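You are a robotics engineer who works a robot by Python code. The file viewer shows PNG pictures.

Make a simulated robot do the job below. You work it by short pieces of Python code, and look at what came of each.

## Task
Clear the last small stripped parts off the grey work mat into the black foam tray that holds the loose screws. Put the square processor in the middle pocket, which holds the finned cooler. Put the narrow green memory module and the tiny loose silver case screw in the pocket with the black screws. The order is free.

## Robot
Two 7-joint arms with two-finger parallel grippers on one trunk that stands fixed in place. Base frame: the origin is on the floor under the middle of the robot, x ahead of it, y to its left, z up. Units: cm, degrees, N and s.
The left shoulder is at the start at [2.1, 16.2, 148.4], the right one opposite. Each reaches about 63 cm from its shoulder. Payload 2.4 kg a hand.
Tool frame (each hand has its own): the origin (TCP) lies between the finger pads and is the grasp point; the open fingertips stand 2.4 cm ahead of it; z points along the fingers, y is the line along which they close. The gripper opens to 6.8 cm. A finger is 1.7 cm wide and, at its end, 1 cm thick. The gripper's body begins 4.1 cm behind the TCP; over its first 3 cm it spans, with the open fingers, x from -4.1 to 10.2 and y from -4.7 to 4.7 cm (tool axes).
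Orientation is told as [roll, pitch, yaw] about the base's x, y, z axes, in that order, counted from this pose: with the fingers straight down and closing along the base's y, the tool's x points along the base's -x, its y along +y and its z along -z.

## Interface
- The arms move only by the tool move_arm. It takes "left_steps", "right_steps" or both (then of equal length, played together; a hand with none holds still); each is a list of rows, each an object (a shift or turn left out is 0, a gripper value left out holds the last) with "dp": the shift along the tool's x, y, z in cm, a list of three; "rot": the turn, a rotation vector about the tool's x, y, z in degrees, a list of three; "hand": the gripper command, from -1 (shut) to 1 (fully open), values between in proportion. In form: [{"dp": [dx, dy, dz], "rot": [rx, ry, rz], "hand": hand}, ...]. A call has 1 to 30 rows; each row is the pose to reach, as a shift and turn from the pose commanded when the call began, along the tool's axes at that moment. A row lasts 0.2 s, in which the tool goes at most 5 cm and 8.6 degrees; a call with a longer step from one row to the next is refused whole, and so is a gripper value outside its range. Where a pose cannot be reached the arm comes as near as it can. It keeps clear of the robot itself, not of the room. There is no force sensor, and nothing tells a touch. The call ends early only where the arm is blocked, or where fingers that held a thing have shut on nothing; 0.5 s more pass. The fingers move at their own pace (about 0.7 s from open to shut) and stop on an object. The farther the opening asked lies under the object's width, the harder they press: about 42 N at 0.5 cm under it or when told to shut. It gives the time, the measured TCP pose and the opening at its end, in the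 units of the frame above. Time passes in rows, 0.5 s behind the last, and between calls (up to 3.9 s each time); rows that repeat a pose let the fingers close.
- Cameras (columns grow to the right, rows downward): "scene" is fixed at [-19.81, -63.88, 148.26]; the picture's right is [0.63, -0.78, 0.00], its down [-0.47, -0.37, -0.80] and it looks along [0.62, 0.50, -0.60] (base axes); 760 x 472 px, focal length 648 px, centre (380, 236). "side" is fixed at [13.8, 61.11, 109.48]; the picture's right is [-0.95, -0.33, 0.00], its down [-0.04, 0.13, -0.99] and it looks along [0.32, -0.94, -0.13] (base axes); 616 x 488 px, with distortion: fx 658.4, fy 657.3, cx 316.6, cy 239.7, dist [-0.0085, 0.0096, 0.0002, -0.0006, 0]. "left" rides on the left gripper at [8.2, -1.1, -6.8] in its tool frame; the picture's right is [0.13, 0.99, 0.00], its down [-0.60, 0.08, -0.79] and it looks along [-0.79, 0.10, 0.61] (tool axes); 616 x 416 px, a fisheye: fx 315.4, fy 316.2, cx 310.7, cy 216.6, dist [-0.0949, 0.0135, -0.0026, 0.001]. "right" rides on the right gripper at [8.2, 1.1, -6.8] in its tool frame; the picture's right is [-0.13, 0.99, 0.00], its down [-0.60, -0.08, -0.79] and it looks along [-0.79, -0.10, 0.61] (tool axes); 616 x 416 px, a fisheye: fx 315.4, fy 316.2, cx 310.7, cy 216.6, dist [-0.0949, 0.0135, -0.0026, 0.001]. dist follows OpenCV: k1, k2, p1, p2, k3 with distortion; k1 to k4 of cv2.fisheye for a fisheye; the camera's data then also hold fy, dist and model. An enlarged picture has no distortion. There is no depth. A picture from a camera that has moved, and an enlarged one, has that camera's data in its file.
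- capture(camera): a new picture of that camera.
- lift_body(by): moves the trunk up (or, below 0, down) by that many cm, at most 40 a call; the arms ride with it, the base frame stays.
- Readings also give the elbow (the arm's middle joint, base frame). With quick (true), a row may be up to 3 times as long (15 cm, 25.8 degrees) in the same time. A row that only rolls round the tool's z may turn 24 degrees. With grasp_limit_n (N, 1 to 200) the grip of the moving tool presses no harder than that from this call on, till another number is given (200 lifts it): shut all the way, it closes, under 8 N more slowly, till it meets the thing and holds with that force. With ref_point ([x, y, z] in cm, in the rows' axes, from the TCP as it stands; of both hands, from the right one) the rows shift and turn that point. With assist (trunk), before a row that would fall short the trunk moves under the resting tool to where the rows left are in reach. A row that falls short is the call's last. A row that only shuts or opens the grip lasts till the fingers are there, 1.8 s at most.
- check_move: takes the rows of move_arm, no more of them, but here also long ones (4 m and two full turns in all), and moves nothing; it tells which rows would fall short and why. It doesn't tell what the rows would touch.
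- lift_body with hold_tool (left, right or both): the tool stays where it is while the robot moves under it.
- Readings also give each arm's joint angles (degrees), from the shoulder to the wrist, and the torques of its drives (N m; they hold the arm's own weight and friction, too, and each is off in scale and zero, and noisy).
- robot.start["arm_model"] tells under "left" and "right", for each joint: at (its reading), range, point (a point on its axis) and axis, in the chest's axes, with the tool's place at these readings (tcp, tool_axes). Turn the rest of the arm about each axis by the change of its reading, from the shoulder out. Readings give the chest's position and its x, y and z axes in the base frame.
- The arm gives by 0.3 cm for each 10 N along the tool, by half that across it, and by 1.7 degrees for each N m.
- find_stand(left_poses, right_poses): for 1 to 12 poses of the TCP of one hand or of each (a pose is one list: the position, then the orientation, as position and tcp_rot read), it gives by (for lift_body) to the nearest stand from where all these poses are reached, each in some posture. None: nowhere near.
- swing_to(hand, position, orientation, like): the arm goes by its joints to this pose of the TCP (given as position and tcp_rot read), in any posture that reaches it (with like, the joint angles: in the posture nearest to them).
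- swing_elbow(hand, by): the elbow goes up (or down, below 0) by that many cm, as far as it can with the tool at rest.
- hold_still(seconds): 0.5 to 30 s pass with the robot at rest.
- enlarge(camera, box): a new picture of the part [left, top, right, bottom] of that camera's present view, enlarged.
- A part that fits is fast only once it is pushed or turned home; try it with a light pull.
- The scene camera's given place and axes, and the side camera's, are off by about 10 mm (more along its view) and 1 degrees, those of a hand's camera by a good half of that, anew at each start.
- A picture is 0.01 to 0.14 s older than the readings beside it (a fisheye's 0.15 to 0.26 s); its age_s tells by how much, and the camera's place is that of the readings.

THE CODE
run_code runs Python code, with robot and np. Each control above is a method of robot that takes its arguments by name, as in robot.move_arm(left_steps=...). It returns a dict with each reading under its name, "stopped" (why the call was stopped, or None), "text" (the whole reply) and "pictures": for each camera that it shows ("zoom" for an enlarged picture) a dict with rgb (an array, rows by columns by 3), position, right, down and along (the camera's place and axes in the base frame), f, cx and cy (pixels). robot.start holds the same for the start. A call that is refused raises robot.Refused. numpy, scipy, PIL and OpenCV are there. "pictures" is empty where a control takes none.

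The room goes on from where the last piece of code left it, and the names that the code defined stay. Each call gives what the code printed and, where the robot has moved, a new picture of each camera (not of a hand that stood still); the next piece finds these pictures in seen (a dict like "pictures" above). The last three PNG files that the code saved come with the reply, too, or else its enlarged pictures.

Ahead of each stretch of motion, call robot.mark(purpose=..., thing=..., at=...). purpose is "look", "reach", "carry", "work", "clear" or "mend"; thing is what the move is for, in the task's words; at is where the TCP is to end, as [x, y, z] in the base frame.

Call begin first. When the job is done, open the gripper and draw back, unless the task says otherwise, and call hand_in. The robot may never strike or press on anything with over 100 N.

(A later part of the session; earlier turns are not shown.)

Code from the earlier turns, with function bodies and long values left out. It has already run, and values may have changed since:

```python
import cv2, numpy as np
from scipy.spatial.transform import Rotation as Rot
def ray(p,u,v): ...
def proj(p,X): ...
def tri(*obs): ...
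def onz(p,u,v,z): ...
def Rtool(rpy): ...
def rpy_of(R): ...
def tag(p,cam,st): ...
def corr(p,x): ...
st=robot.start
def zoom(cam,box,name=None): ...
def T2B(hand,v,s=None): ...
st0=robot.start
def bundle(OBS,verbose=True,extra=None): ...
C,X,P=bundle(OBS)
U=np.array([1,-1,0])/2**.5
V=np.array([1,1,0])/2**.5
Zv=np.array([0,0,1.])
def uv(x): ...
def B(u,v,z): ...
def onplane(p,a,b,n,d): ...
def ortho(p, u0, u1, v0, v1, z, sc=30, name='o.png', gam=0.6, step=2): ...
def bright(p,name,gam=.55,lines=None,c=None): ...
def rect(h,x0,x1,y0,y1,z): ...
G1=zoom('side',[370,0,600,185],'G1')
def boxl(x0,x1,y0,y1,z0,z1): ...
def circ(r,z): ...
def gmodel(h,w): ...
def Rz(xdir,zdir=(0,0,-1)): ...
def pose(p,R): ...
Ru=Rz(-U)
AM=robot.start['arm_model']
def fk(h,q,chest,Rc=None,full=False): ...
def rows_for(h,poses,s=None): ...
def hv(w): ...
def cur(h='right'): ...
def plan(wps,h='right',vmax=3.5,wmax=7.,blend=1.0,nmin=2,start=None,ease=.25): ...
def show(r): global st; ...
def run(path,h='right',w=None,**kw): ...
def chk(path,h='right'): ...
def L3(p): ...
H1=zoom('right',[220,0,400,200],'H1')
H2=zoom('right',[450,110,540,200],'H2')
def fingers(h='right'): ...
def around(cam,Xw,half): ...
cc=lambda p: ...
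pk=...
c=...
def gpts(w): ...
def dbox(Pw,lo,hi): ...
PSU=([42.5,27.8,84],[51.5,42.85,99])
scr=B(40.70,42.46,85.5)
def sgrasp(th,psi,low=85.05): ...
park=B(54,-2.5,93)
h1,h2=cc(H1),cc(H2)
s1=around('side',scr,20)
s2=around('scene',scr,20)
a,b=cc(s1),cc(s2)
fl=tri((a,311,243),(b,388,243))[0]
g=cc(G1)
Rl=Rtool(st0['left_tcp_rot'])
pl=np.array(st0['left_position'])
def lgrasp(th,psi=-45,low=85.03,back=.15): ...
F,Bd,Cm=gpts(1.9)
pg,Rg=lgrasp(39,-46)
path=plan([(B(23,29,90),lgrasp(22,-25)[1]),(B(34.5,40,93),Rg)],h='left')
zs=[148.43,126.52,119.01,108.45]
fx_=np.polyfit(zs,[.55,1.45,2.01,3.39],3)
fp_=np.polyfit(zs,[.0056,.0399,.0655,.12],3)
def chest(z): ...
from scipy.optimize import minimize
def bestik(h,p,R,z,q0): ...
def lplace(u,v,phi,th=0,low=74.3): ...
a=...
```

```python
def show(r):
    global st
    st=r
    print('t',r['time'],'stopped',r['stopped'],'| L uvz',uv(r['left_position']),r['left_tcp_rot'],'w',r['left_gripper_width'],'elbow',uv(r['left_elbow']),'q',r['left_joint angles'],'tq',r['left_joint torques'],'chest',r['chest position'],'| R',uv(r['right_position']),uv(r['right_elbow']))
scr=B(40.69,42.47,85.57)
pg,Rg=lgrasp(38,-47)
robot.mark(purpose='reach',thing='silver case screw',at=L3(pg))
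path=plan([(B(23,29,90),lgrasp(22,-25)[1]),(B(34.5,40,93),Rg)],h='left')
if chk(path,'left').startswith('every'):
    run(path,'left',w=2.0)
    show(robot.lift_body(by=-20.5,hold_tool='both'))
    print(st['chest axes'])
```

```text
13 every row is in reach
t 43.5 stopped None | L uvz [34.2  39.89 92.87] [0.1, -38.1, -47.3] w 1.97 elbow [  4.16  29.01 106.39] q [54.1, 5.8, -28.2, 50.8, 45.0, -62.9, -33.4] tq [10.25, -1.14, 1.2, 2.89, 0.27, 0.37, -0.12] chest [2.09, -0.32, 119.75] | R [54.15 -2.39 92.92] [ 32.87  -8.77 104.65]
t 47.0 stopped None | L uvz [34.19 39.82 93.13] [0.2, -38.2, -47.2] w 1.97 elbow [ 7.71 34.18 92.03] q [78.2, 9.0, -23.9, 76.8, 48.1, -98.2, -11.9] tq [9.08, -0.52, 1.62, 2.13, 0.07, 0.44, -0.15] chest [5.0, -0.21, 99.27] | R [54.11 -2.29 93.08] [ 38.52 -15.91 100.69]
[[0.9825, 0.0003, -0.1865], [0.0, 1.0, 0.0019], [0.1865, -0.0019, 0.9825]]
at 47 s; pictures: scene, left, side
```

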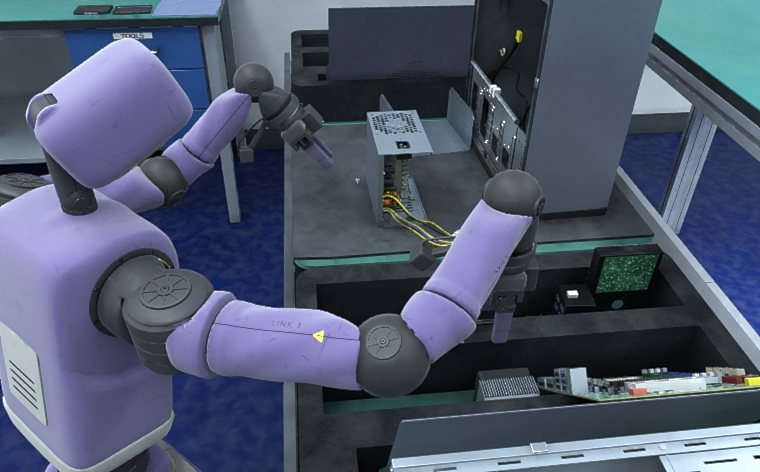

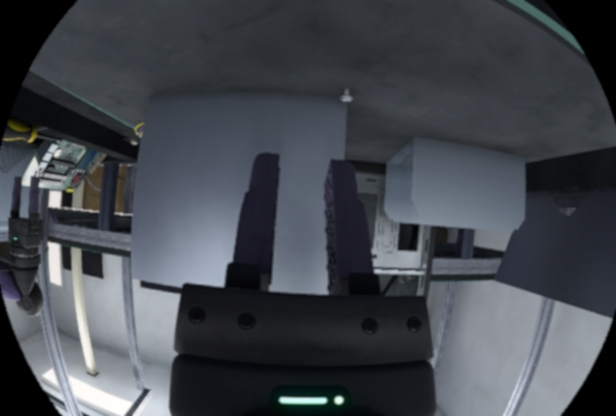

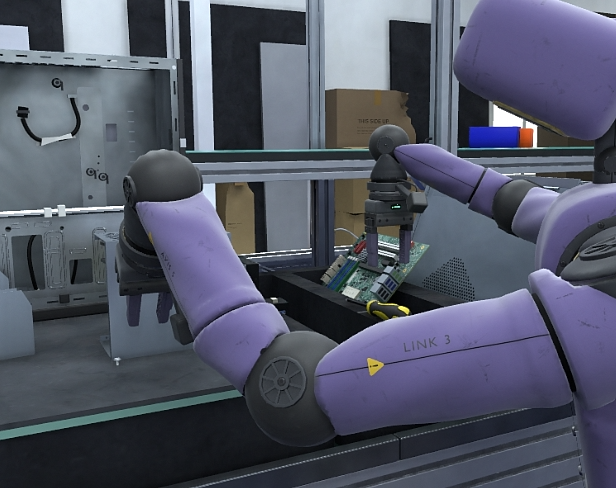

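```python
pp,Rp=lplace(35.4,8.6,14)
def lpts(w):
    L=gmodel('left',w)[:-6]
    a=np.array([-.79,.1,.61]);r=np.array([.13,.99,0]);d=np.cross(a,r)
    cam=[np.array([9.0,-1.1,-7.5])+l@np.stack([r,d,a]) for l in boxl(-1.3,1.3,-1.3,1.3,-2.3,.3)]
    cam+=[np.array([[3.4,y,-9.4],[8,y-.8,-8.1]]) for y in(-1,.3)]
    f=lambda L:np.concatenate([np.linspace(a,b,20) for l in L for a,b in zip(l[:-1],l[1:])])
    return f(L[:24]),f(L[24:]),f(cam)
WALLS={'near':([28.8,-30,70],[32,18.3,84.17]),'left':([28.8,15.22,70],[90,18.3,84.17]),'right':([28.8,.85,70],[90,5.08,84.17]),'mat':([28.5,18.3,70],[90,90,84.9]),'psu':PSU,'sd':([40,1.7,84],[51,5,87.5])}
LP=np.concatenate(lpts(1.6))
def clear(p,R): return {k:round(dbox(LP@R.T+p,*w),2) for k,w in WALLS.items()}
print(uv(pp),clear(pp,Rp))
Rm=lplace(35,9,18,10)[1]
wp=[(pg,Rg),(pg-4*Rg[:,2],Rg),(B(35,27,91),lplace(35,9,8,25)[1]),(B(35.4,11,88.5),Rp),(B(35.4,9.9,83),Rp),(pp,Rp)]
for p,R in wp: print(uv(p),clear(p,R),bestik('left',p,R,99.3,[80,-10,-70,60,70,-90,20])[0])
chk(wp,'left')
pre=pg-1.5*Rg[:,2]
path=plan([(pg-4*Rg[:,2],Rg),(pre,Rg)],h='left',vmax=1.8,ease=.35)
if chk(path,'left').startswith('every'):
    run(path,'left')
    def views():
        global a,b,c
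        tip=T2B('left',[0,0,2.5])
        a=around('side',tip,32);b=around('scene',tip,28);c=around('left',tip,70)
        for p,n in((a,'g1'),(b,'g2'),(c,'g3')): bright(p,n+'.png',.7)
    views()
```

```text
[35.4   9.2  77.15] {'near': 0.68, 'left': 0.59, 'right': 1.62, 'mat': 3.4, 'psu': 12.71, 'sd': 3.44}
[39.67 42.51 87.52] {'near': 21.73, 'left': 21.44, 'right': 34.4, 'mat': 0.21, 'psu': 0.71, 'sd': 34.26} [102.8  11.5 -90.   42.7 102.8 -55.4 -19.3  34.5]
[37.21 42.59 90.68] {'near': 22.55, 'left': 22.53, 'right': 35.12, 'mat': 3.36, 'psu': 3.15, 'sd': 35.08} [107.1  19.9 -90.   56.  101.5 -57.9 -12.7  42.9]
[35. 27. 91.] {'near': 8.63, 'left': 8.0, 'right': 20.31, 'mat': 3.34, 'psu': 5.5, 'sd': 20.32} [112.4  15.6 -90.   84.5  97.4 -68.5  26.5  38.6]
[35.4 11.  88.5] {'near': 2.99, 'left': 3.43, 'right': 4.34, 'mat': 5.98, 'psu': 12.12, 'sd': 5.25} [111.7 -17.9 -90.   59.7 112.5 -84.8  32.6   5.1]
[35.4  9.9 83. ] {'near': 2.4, 'left': 2.11, 'right': 2.49, 'mat': 4.1, 'psu': 12.08, 'sd': 3.63} [100.8 -19.  -90.   61.7 101.5 -82.   34.9   4. ]
[35.4   9.2  77.15] {'near': 0.68, 'left': 0.59, 'right': 1.62, 'mat': 3.4, 'psu': 12.71, 'sd': 3.44} [ 88.8 -20.6 -90.   59.   89.9 -80.1  33.6   2.4]
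6 every row is in reach
7 every row is in reach
t 48.7 stopped None | L uvz [38.78 42.62 88.58] [-0.1, -38.0, -47.0] w 1.97 elbow [ 9.77 32.41 94.31] q [83.5, 2.6, -26.1, 48.4, 45.8, -81.8, -24.8] tq [10.18, 0.08, 1.14, 3.03, 0.09, 0.24, -0.06] chest [5.0, -0.23, 99.28] | R [54.11 -2.31 92.97] [ 38.52 -15.91 100.69]
at 49 s; pictures: scene, left, side, g1.png, g2.png, g3.png
```

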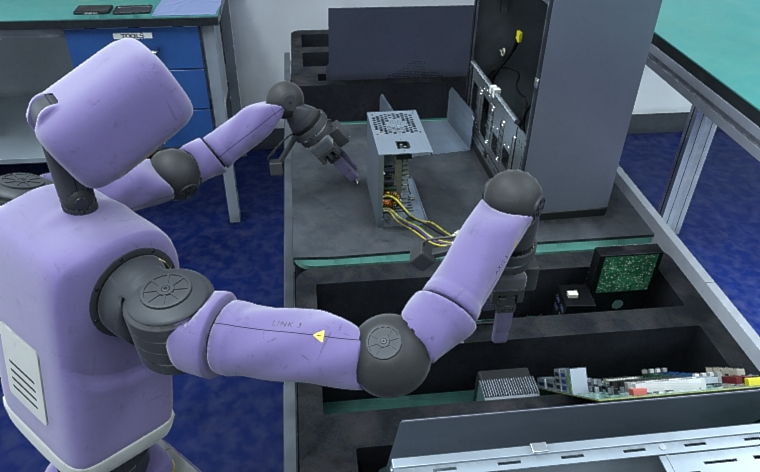

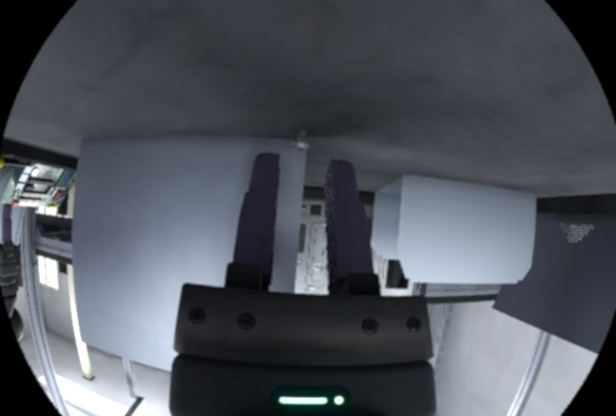

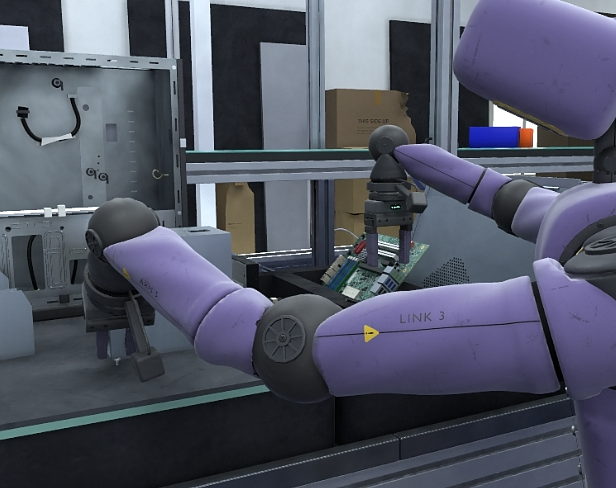

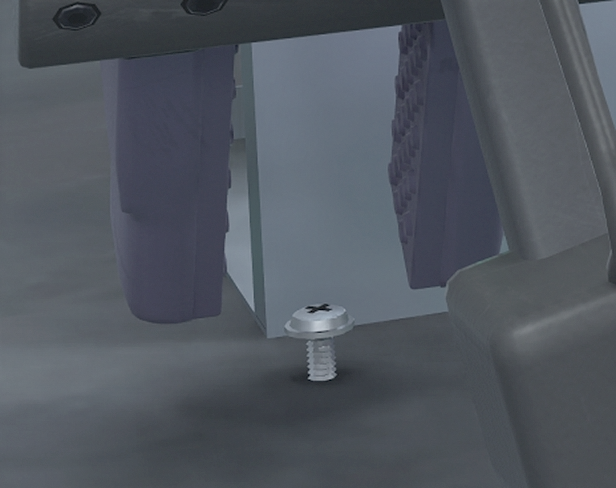

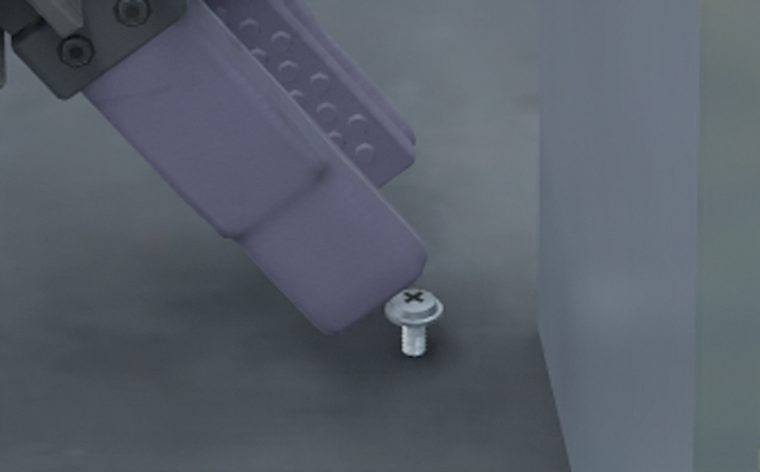

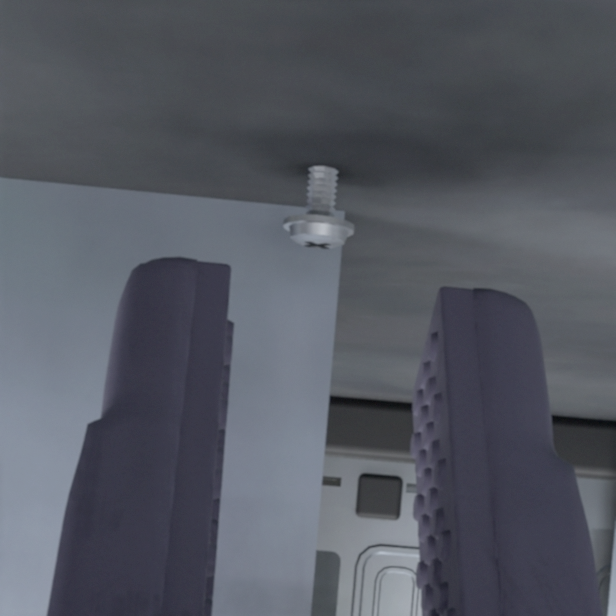

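```python
A,Bq,Cq=cc(a),cc(b),cc(c);p0,Rl=cur('left')
print('screw side+scene',uv(tri((A,319,326),(Bq,414,310))[0]),'hand on u',uv(onplane(Cq,319,226,U,40.69)))
for n,y,qa,qc in(('L',1.05,(220,314),(441,287)),('R',-1.05,(411,288),(230,265))):
    m=T2B('left',[.8,y,2.42]);print(n,'model',uv(m),'side',uv(onplane(A,*qa,U,m@U)),'hand',uv(onplane(Cq,*qc,U,m@U)))
m=T2B('left',[-.8,1.05,2.42]);print('front inner L',uv(m),uv(onplane(Bq,416,159,V,m@V)))
m=T2B('left',[.75,-1.8,2.35]);print('low outer R',uv(m),uv(onplane(Bq,330,335,V,m@V)))
print('target',uv(pg),'screw in tool at target',(Rg.T@(scr-pg)).round(2))
```

```text
screw side+scene [40.69 42.48 85.56] hand on u [40.69 42.52 85.4 ]
L model [39.68 43.63 86.18] side [39.68 43.73 86.19] hand [39.68 43.81 86.14]
R model [39.61 41.53 86.18] side [39.61 41.58 86.2 ] hand [39.61 41.61 86.13]
front inner L [40.94 43.59 87.16] [40.82 43.59 87.28]
low outer R [39.58 40.78 86.27] [39.4  40.78 86.25]
target [39.67 42.51 87.52] screw in tool at target [0.4  0.   2.17]
at 49 s; pictures: none, as the robot has not moved
```

```python
pg2=pg+.18*U-.08*V-.03*Zv
run(plan([(pg2,Rg)],h='left',vmax=.6,nmin=4),'left')
views()
```

```text
t 49.9 stopped None | L uvz [39.89 42.49 87.55] [-0.1, -38.0, -47.0] w 1.97 elbow [10.95 31.96 94.56] q [84.9, 0.2, -26.5, 41.7, 45.3, -77.9, -27.0] tq [10.24, -0.7, 0.99, 3.15, 0.18, 0.28, -0.05] chest [5.0, -0.23, 99.28] | R [54.11 -2.31 92.97] [ 38.52 -15.91 100.69]
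at 50 s; pictures: scene, left, side, g1.png, g2.png, g3.png
```

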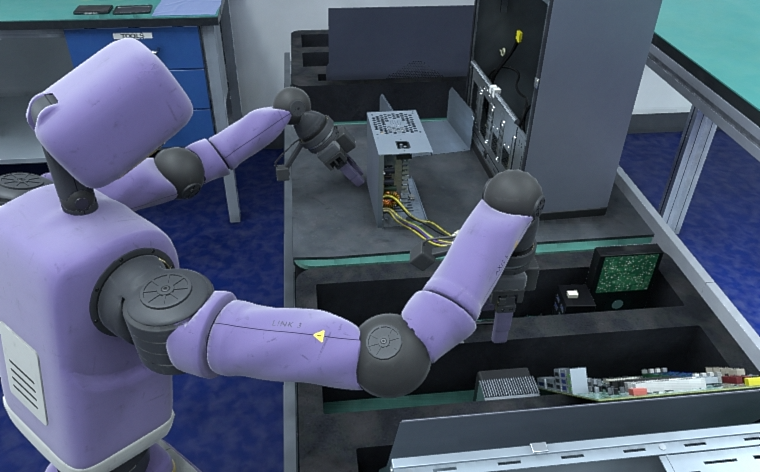

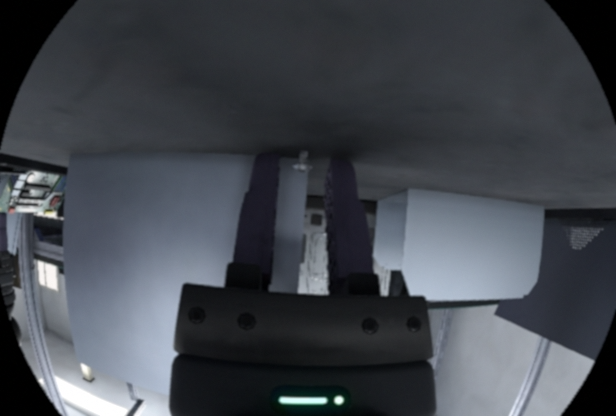

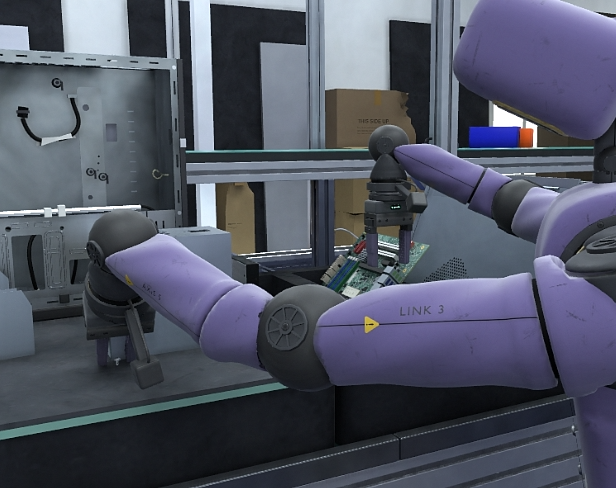

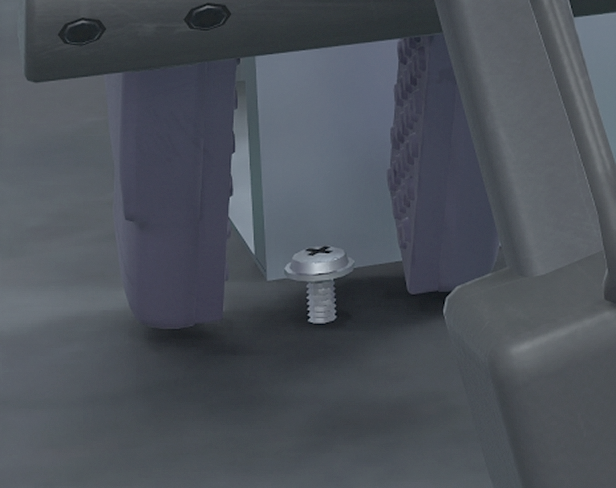

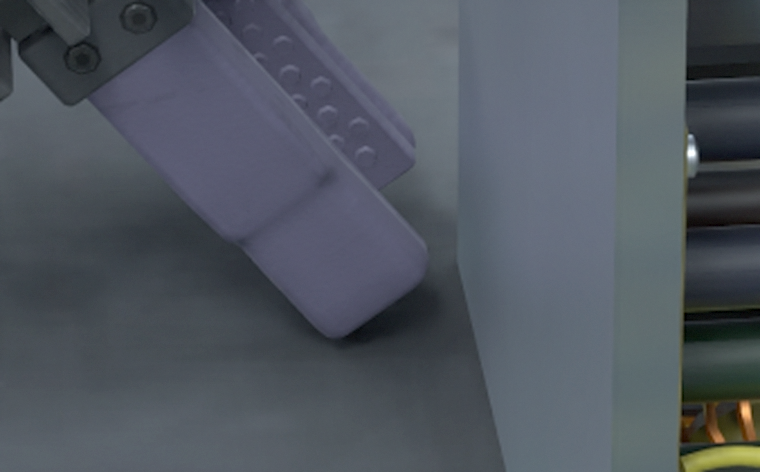

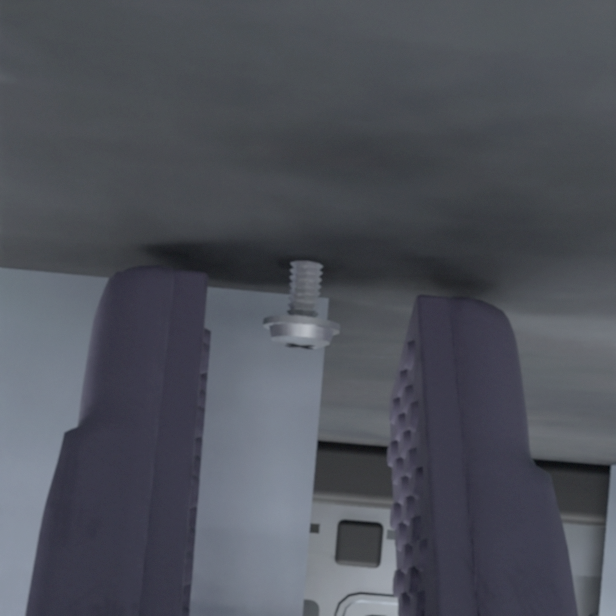

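```python
p0,Rl=cur('left');dp=(Rl.T@(-.07*V-.1*Zv)).tolist()
show(robot.move_arm(left_steps=[{'dp':dp},{'dp':dp,'hand':-1},{'dp':dp,'hand':-1}],grasp_limit_n=7))
if .3<st['left_gripper_width']<1.0:
    robot.mark(purpose='carry',thing='silver case screw',at=L3(pp))
    p0,Rl=cur('left')
    run(plan([(p0+3*Zv-1.8*U,Rg)],h='left',vmax=1.3,nmin=3),'left')
views()
```

```text
t 52.2 stopped None | L uvz [39.92 42.43 87.49] [-0.3, -37.9, -47.0] w 0.63 elbow [10.95 31.96 94.56] q [84.9, 0.1, -26.5, 41.5, 45.2, -77.6, -27.1] tq [10.66, -1.0, 0.89, 3.06, 0.13, 0.26, -0.15] chest [4.99, -0.24, 99.28] | R [54.11 -2.31 92.96] [ 38.52 -15.91 100.69]
t 53.5 stopped None | L uvz [38.12 42.41 90.28] [-0.2, -37.9, -47.0] w 0.63 elbow [ 9.96 32.7  94.57] q [83.9, 3.7, -25.5, 52.7, 46.0, -85.7, -22.6] tq [10.55, -0.9, 1.11, 2.88, 0.12, 0.25, -0.03] chest [5.0, -0.22, 99.28] | R [54.11 -2.3  92.96] [ 38.52 -15.91 100.69]
at 53 s; pictures: scene, left, side, g1.png, g2.png, g3.png
```

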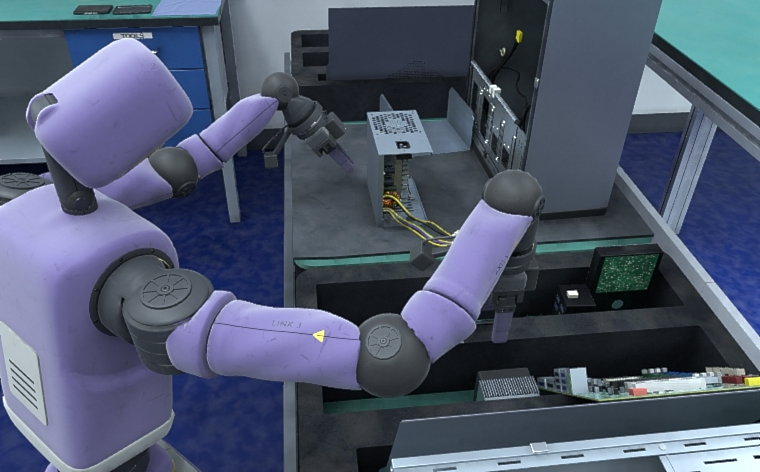

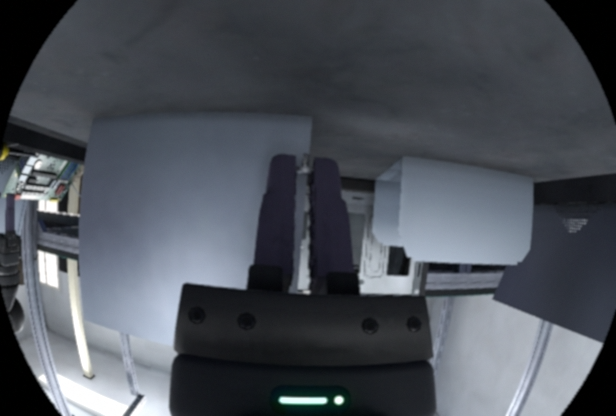

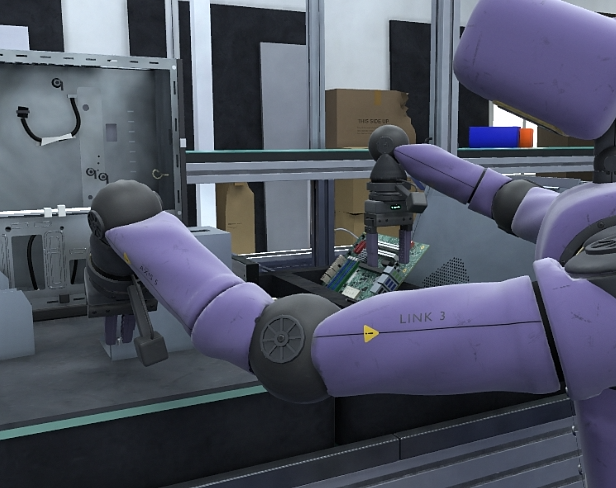

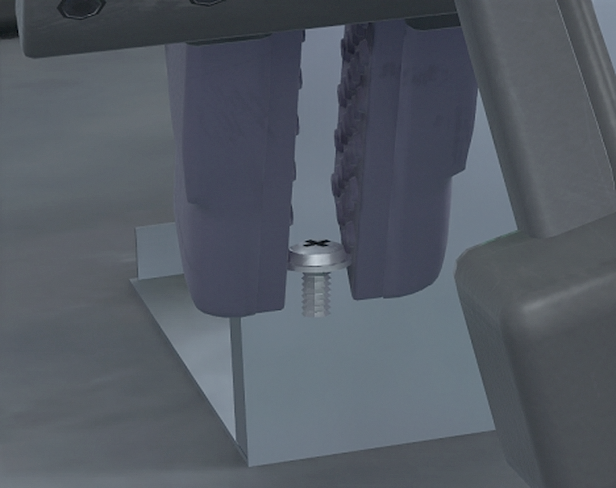

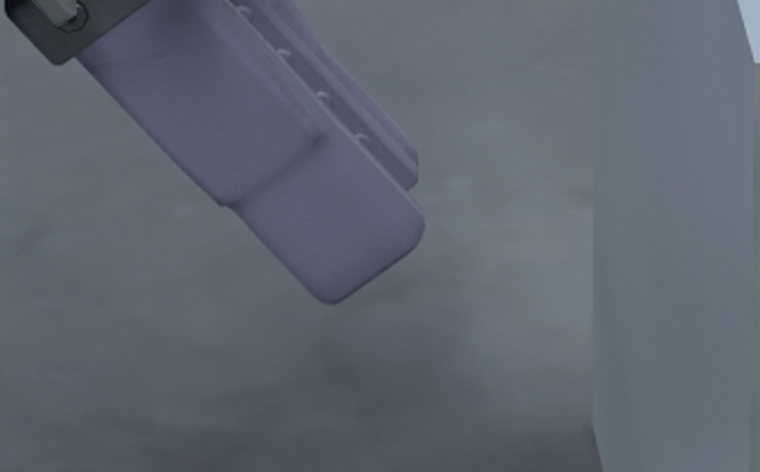

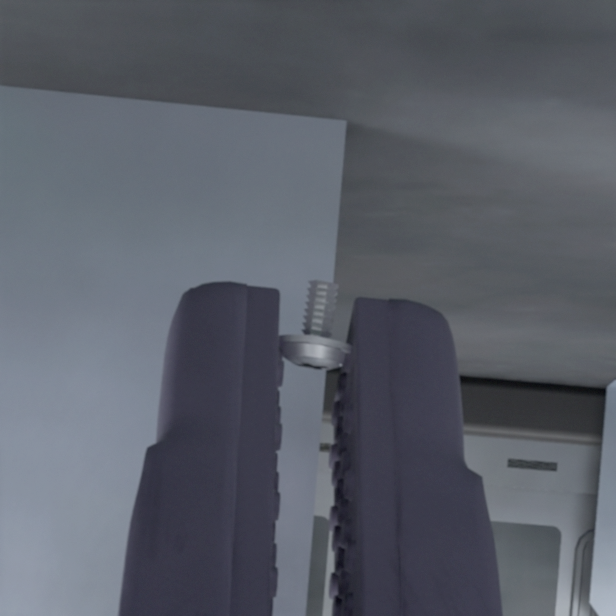

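```python
path=plan([(B(35.8,27,91),lplace(35,9,7,18)[1]),(B(35.4,11,89),Rp),(B(35.4,9.8,83),Rp)],h='left',vmax=2.8)
print(min(min(clear(p,R).values()) for p,R in path))
if chk(path+plan([(pp,Rp)],h='left',start=path[-1],vmax=2),'left').startswith('every'):
    run(path,'left')
    tip=T2B('left',[0,0,2.5])
    c=zoom('left',[130,0,480,310]);bright(c,'g1.png',.55,lines=[(pk(84.17),(255,0,0)),(pk(74.15),(0,255,255)),[B(35.2,8.6,74.1)]])
    b=around('scene',T2B('left',[2,0,-3]),75);bright(b,'g2.png',.55)
```

```text
2.11
23 every row is in reach
t 58.2 stopped None | L uvz [35.69  9.77 82.89] [-13.7, -0.3, -44.6] w 0.63 elbow [15.46 24.1  95.82] q [90.6, -18.9, -76.3, 63.9, 84.7, -92.2, 36.7] tq [7.29, -0.9, 3.16, 0.71, 0.13, 0.03, -0.1] chest [4.96, -0.37, 99.16] | R [54.12 -2.31 92.96] [ 38.26 -15.54 100.35]
at 58 s; pictures: scene, left, side, g1.png, g2.png
```

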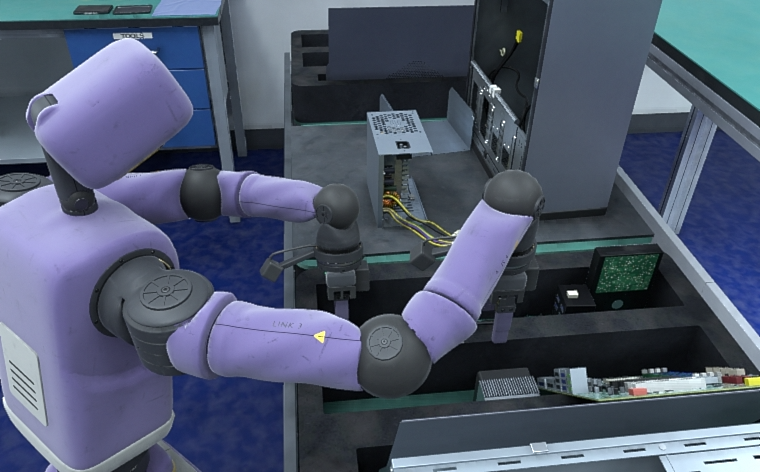

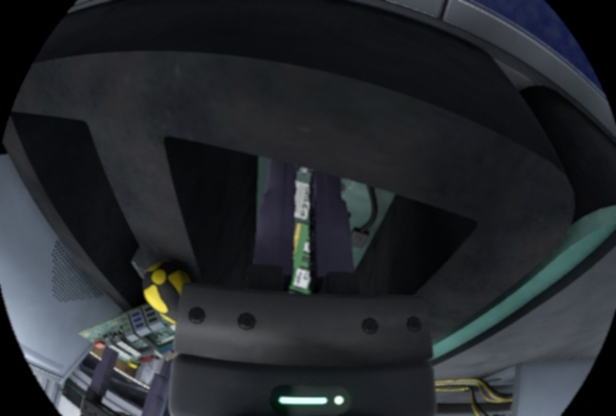

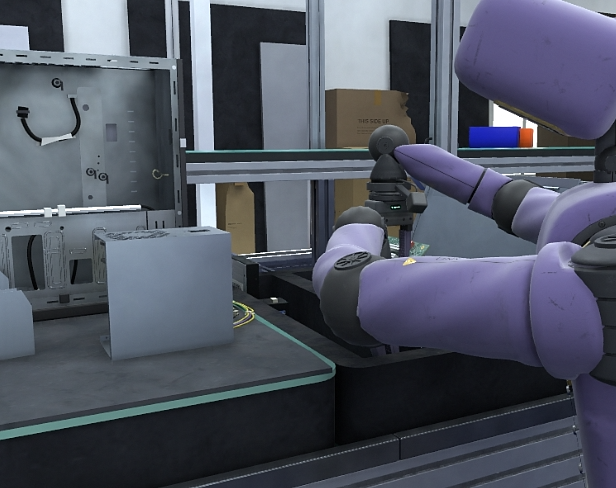

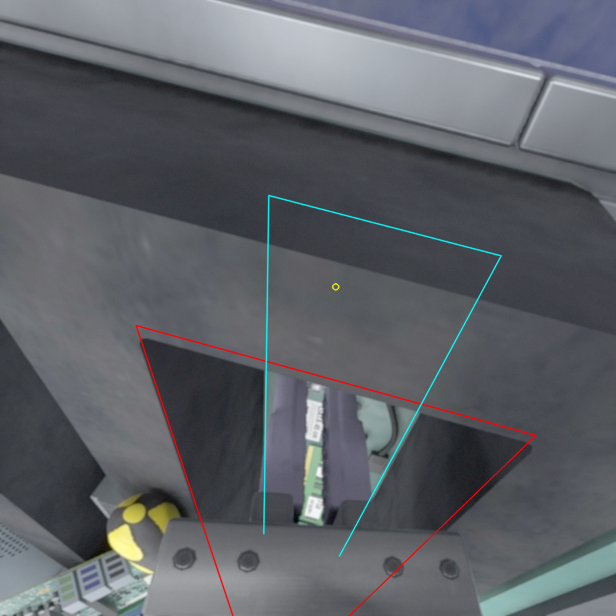

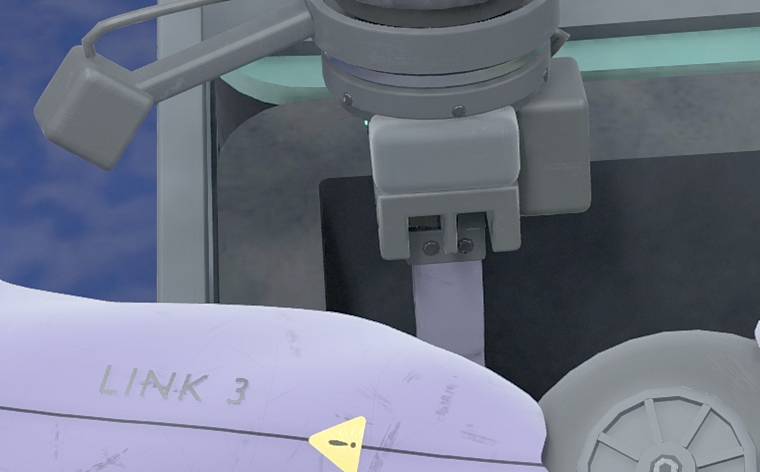

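```python
pf=B(35.62,9.08,76.88)
print(clear(pf-.15*U+.08*V,Rp))
path=plan([(pf,Rp)],h='left',vmax=1.3,ease=.35)
if chk(path,'left').startswith('every'):
    run(path,'left')
    c=zoom('left',[130,100,480,416]);bright(c,'g1.png',.55)
    b=around('scene',T2B('left',[2,0,-7]),75);bright(b,'g2.png',.55)
```

```text
{'near': 0.55, 'left': 0.63, 'right': 1.58, 'mat': 3.38, 'psu': 12.72, 'sd': 3.4}
8 every row is in reach
t 60.1 stopped None | L uvz [35.58  9.11 76.97] [-14.3, 0.0, -44.9] w 0.63 elbow [15.32 23.26 92.59] q [82.6, -19.8, -81.6, 60.6, 79.9, -85.9, 33.3] tq [7.48, -2.27, 2.8, 1.23, 0.12, 0.0, -0.07] chest [4.95, -0.38, 99.16] | R [54.12 -2.32 92.96] [ 38.26 -15.54 100.35]
at 60 s; pictures: scene, left, side, g1.png, g2.png
```

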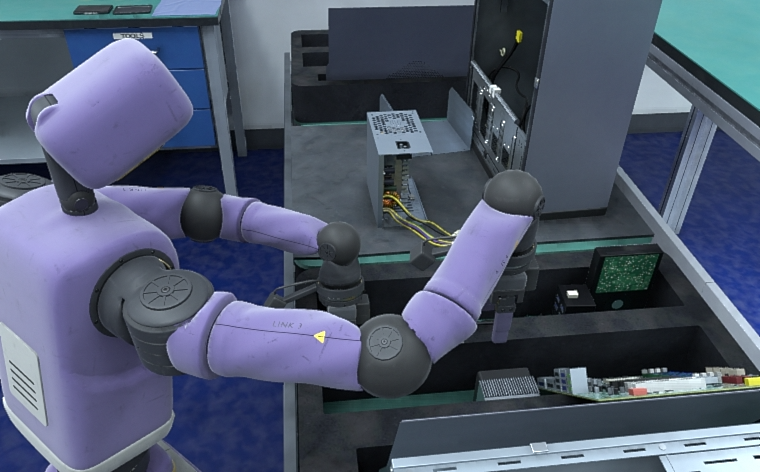

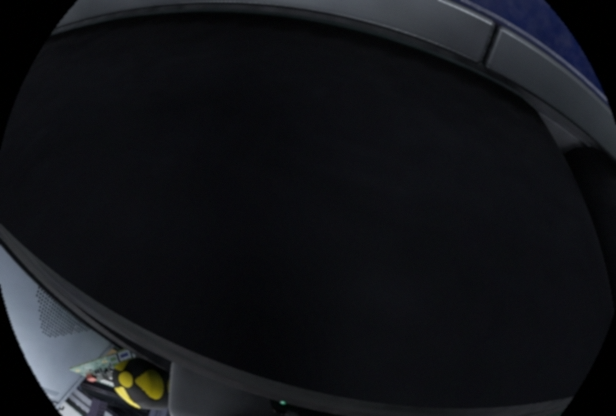

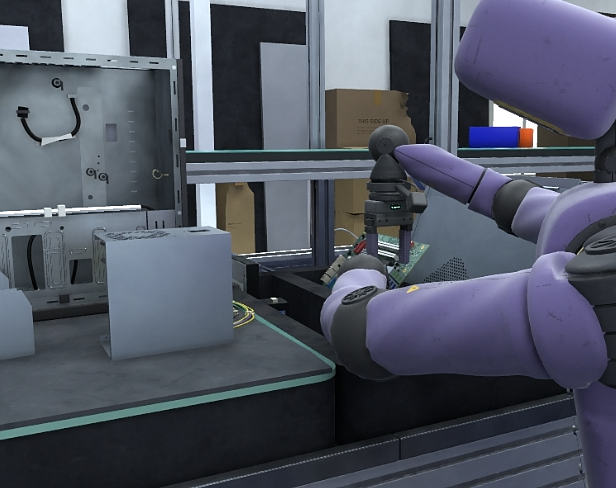

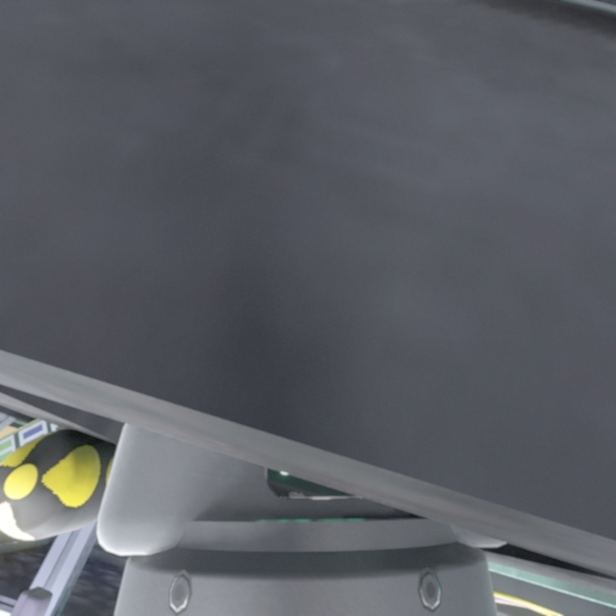

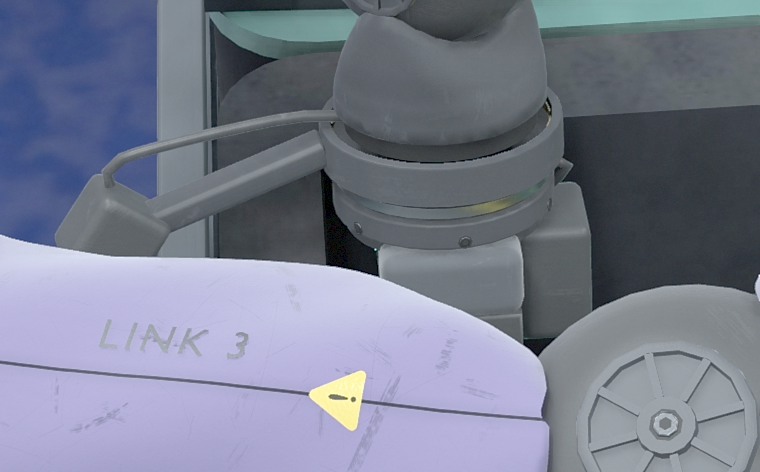

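```python
robot.mark(purpose='clear',thing='silver case screw',at=L3(B(34.5,12,111)))
p0,Rl=cur('left');dp=(Rl.T@(-.1*Zv)).tolist()
show(robot.move_arm(left_steps=[{'dp':dp}]+[{'dp':dp,'hand':hv(1.9)}]*2))
path=plan([(B(35.6,9.9,83),Rp),(B(35.4,11,88.5),Rp),(B(34.5,12.5,92),Rp)],h='left',vmax=2.4,ease=.3)
if chk(path,'left').startswith('every'):
    rows=rows_for('left',path)
    for r,(p,R) in zip(rows,path):
        if p[2]>88.5: r['hand']=1
    show(robot.move_arm(left_steps=rows,right_steps=[{'hand':1} if 'hand' in r else {'dp':[0,0,0]} for r in rows]))
    show(robot.lift_body(by=19))
    c=zoom('left',[130,0,480,130]);bright(c,'g1.png',.6)
    c2=zoom('right',[130,0,616,100]);bright(c2,'g2.png',.6)
```

```text
t 61.1 stopped None | L uvz [35.48  9.04 77.04] [-14.5, 0.1, -45.0] w 1.82 elbow [15.32 23.14 92.59] q [82.6, -20.1, -81.4, 59.9, 80.2, -85.9, 32.9] tq [6.84, 0.49, 1.42, -1.06, -0.87, -0.41, -0.14] chest [4.86, -0.37, 99.18] | R [54.09 -2.31 92.96] [ 38.22 -15.45 100.89]
10 every row is in reach
t 64.2 stopped None | L uvz [34.61 12.56 91.84] [-13.4, 0.1, -45.0] w 6.79 elbow [ 14.88  25.84 102.51] q [107.8, -14.6, -73.9, 63.0, 101.0, -98.1, 35.8] tq [7.7, 0.28, 3.03, -0.19, 0.15, 0.02, -0.08] chest [5.04, -0.27, 98.98] | R [54.   -2.4  92.84] [ 38.17 -15.58 100.39]
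t 67.1 stopped None | L uvz [ 34.71  12.44 110.81] [-13.4, 0.0, -44.9] w 6.79 elbow [ 13.99  21.2  118.67] q [90.6, -22.8, -53.0, 50.2, 74.3, -110.7, 25.4] tq [8.54, 0.02, 2.0, 1.6, 0.22, -0.1, -0.05] chest [2.13, -0.42, 118.22] | R [ 54.14  -2.39 111.99] [ 37.58 -14.84 119.67]
at 67 s; pictures: scene, right, left, side, g1.png, g2.png
```

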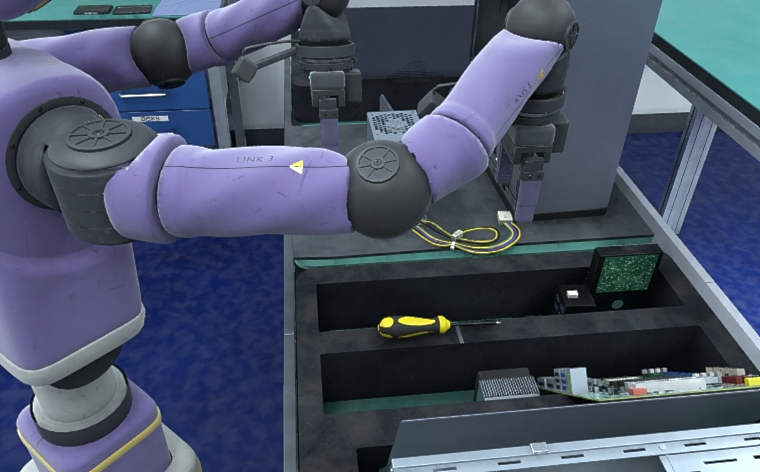

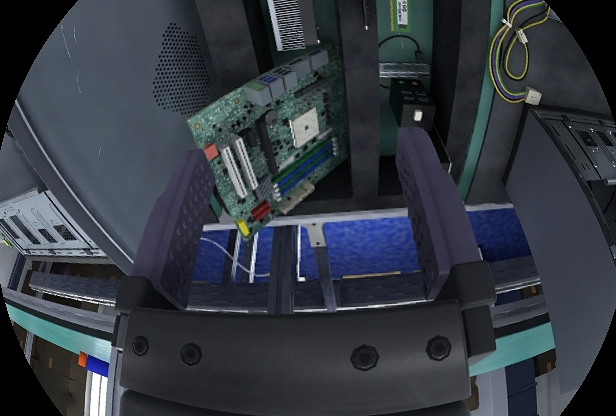

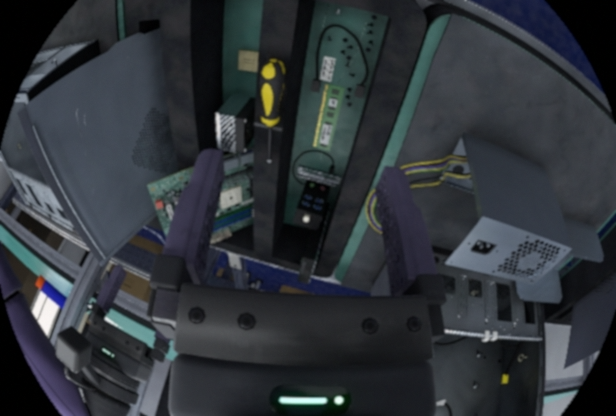

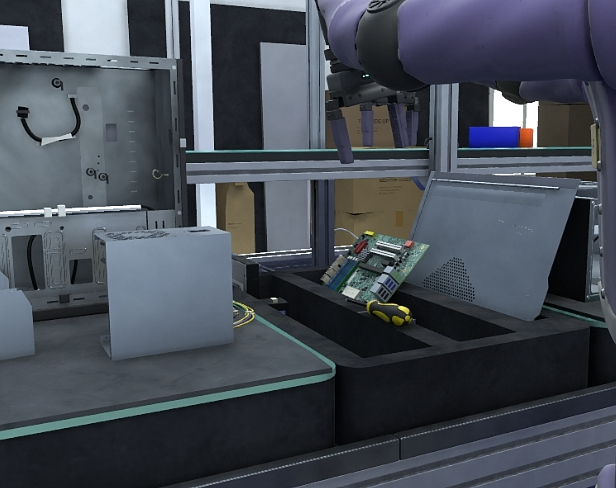

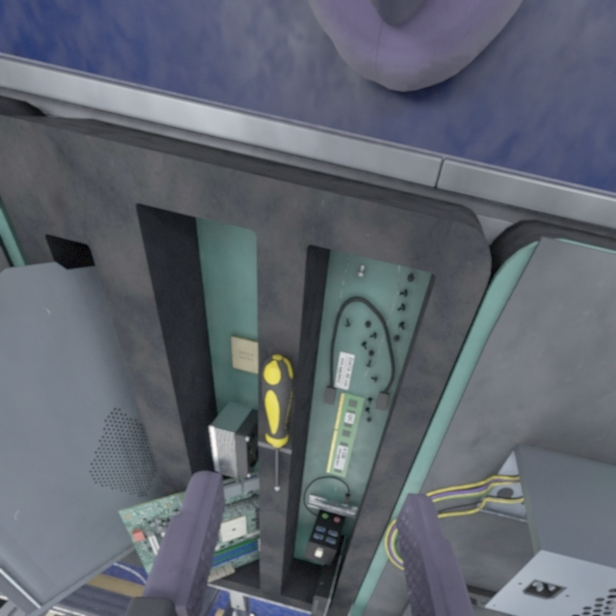

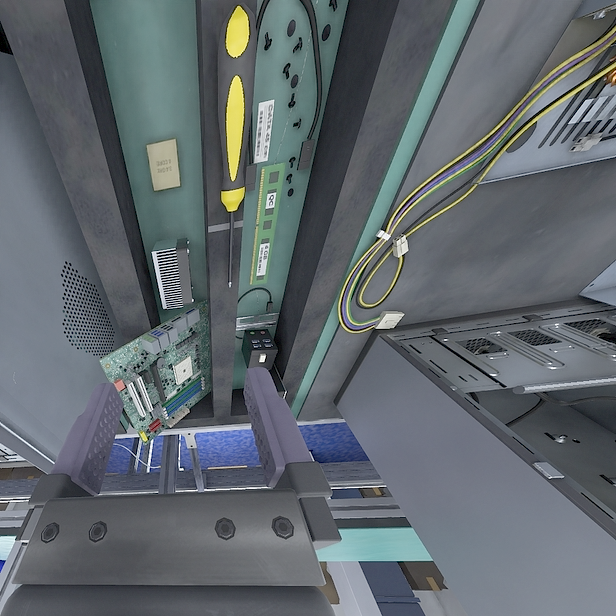

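```python
c=zoom('left',[305,0,395,70]);bright(c,'g1.png',.8)
c=zoom('left',[210,0,400,170]);_=bright(c,'g2.png',.8)
```

```text
at 67 s; pictures: g1.png, g2.png
```

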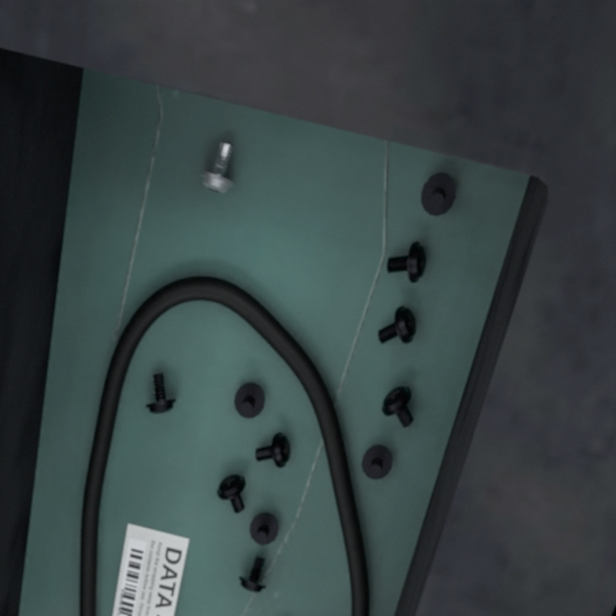

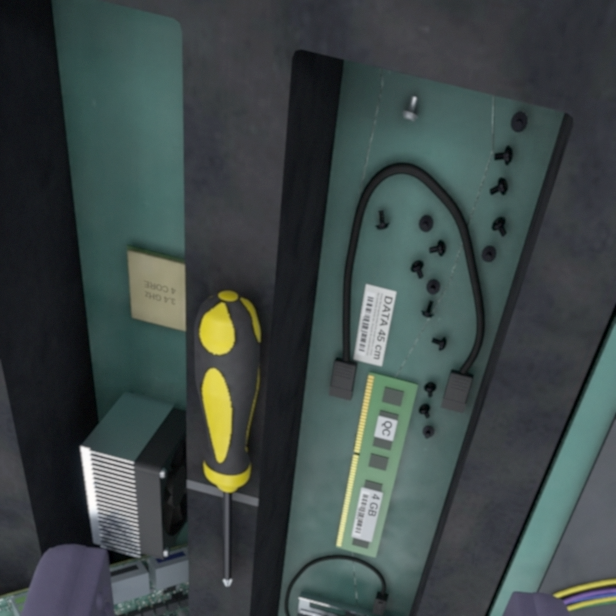

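Request:
hand_in()

```text
Handed in.
```

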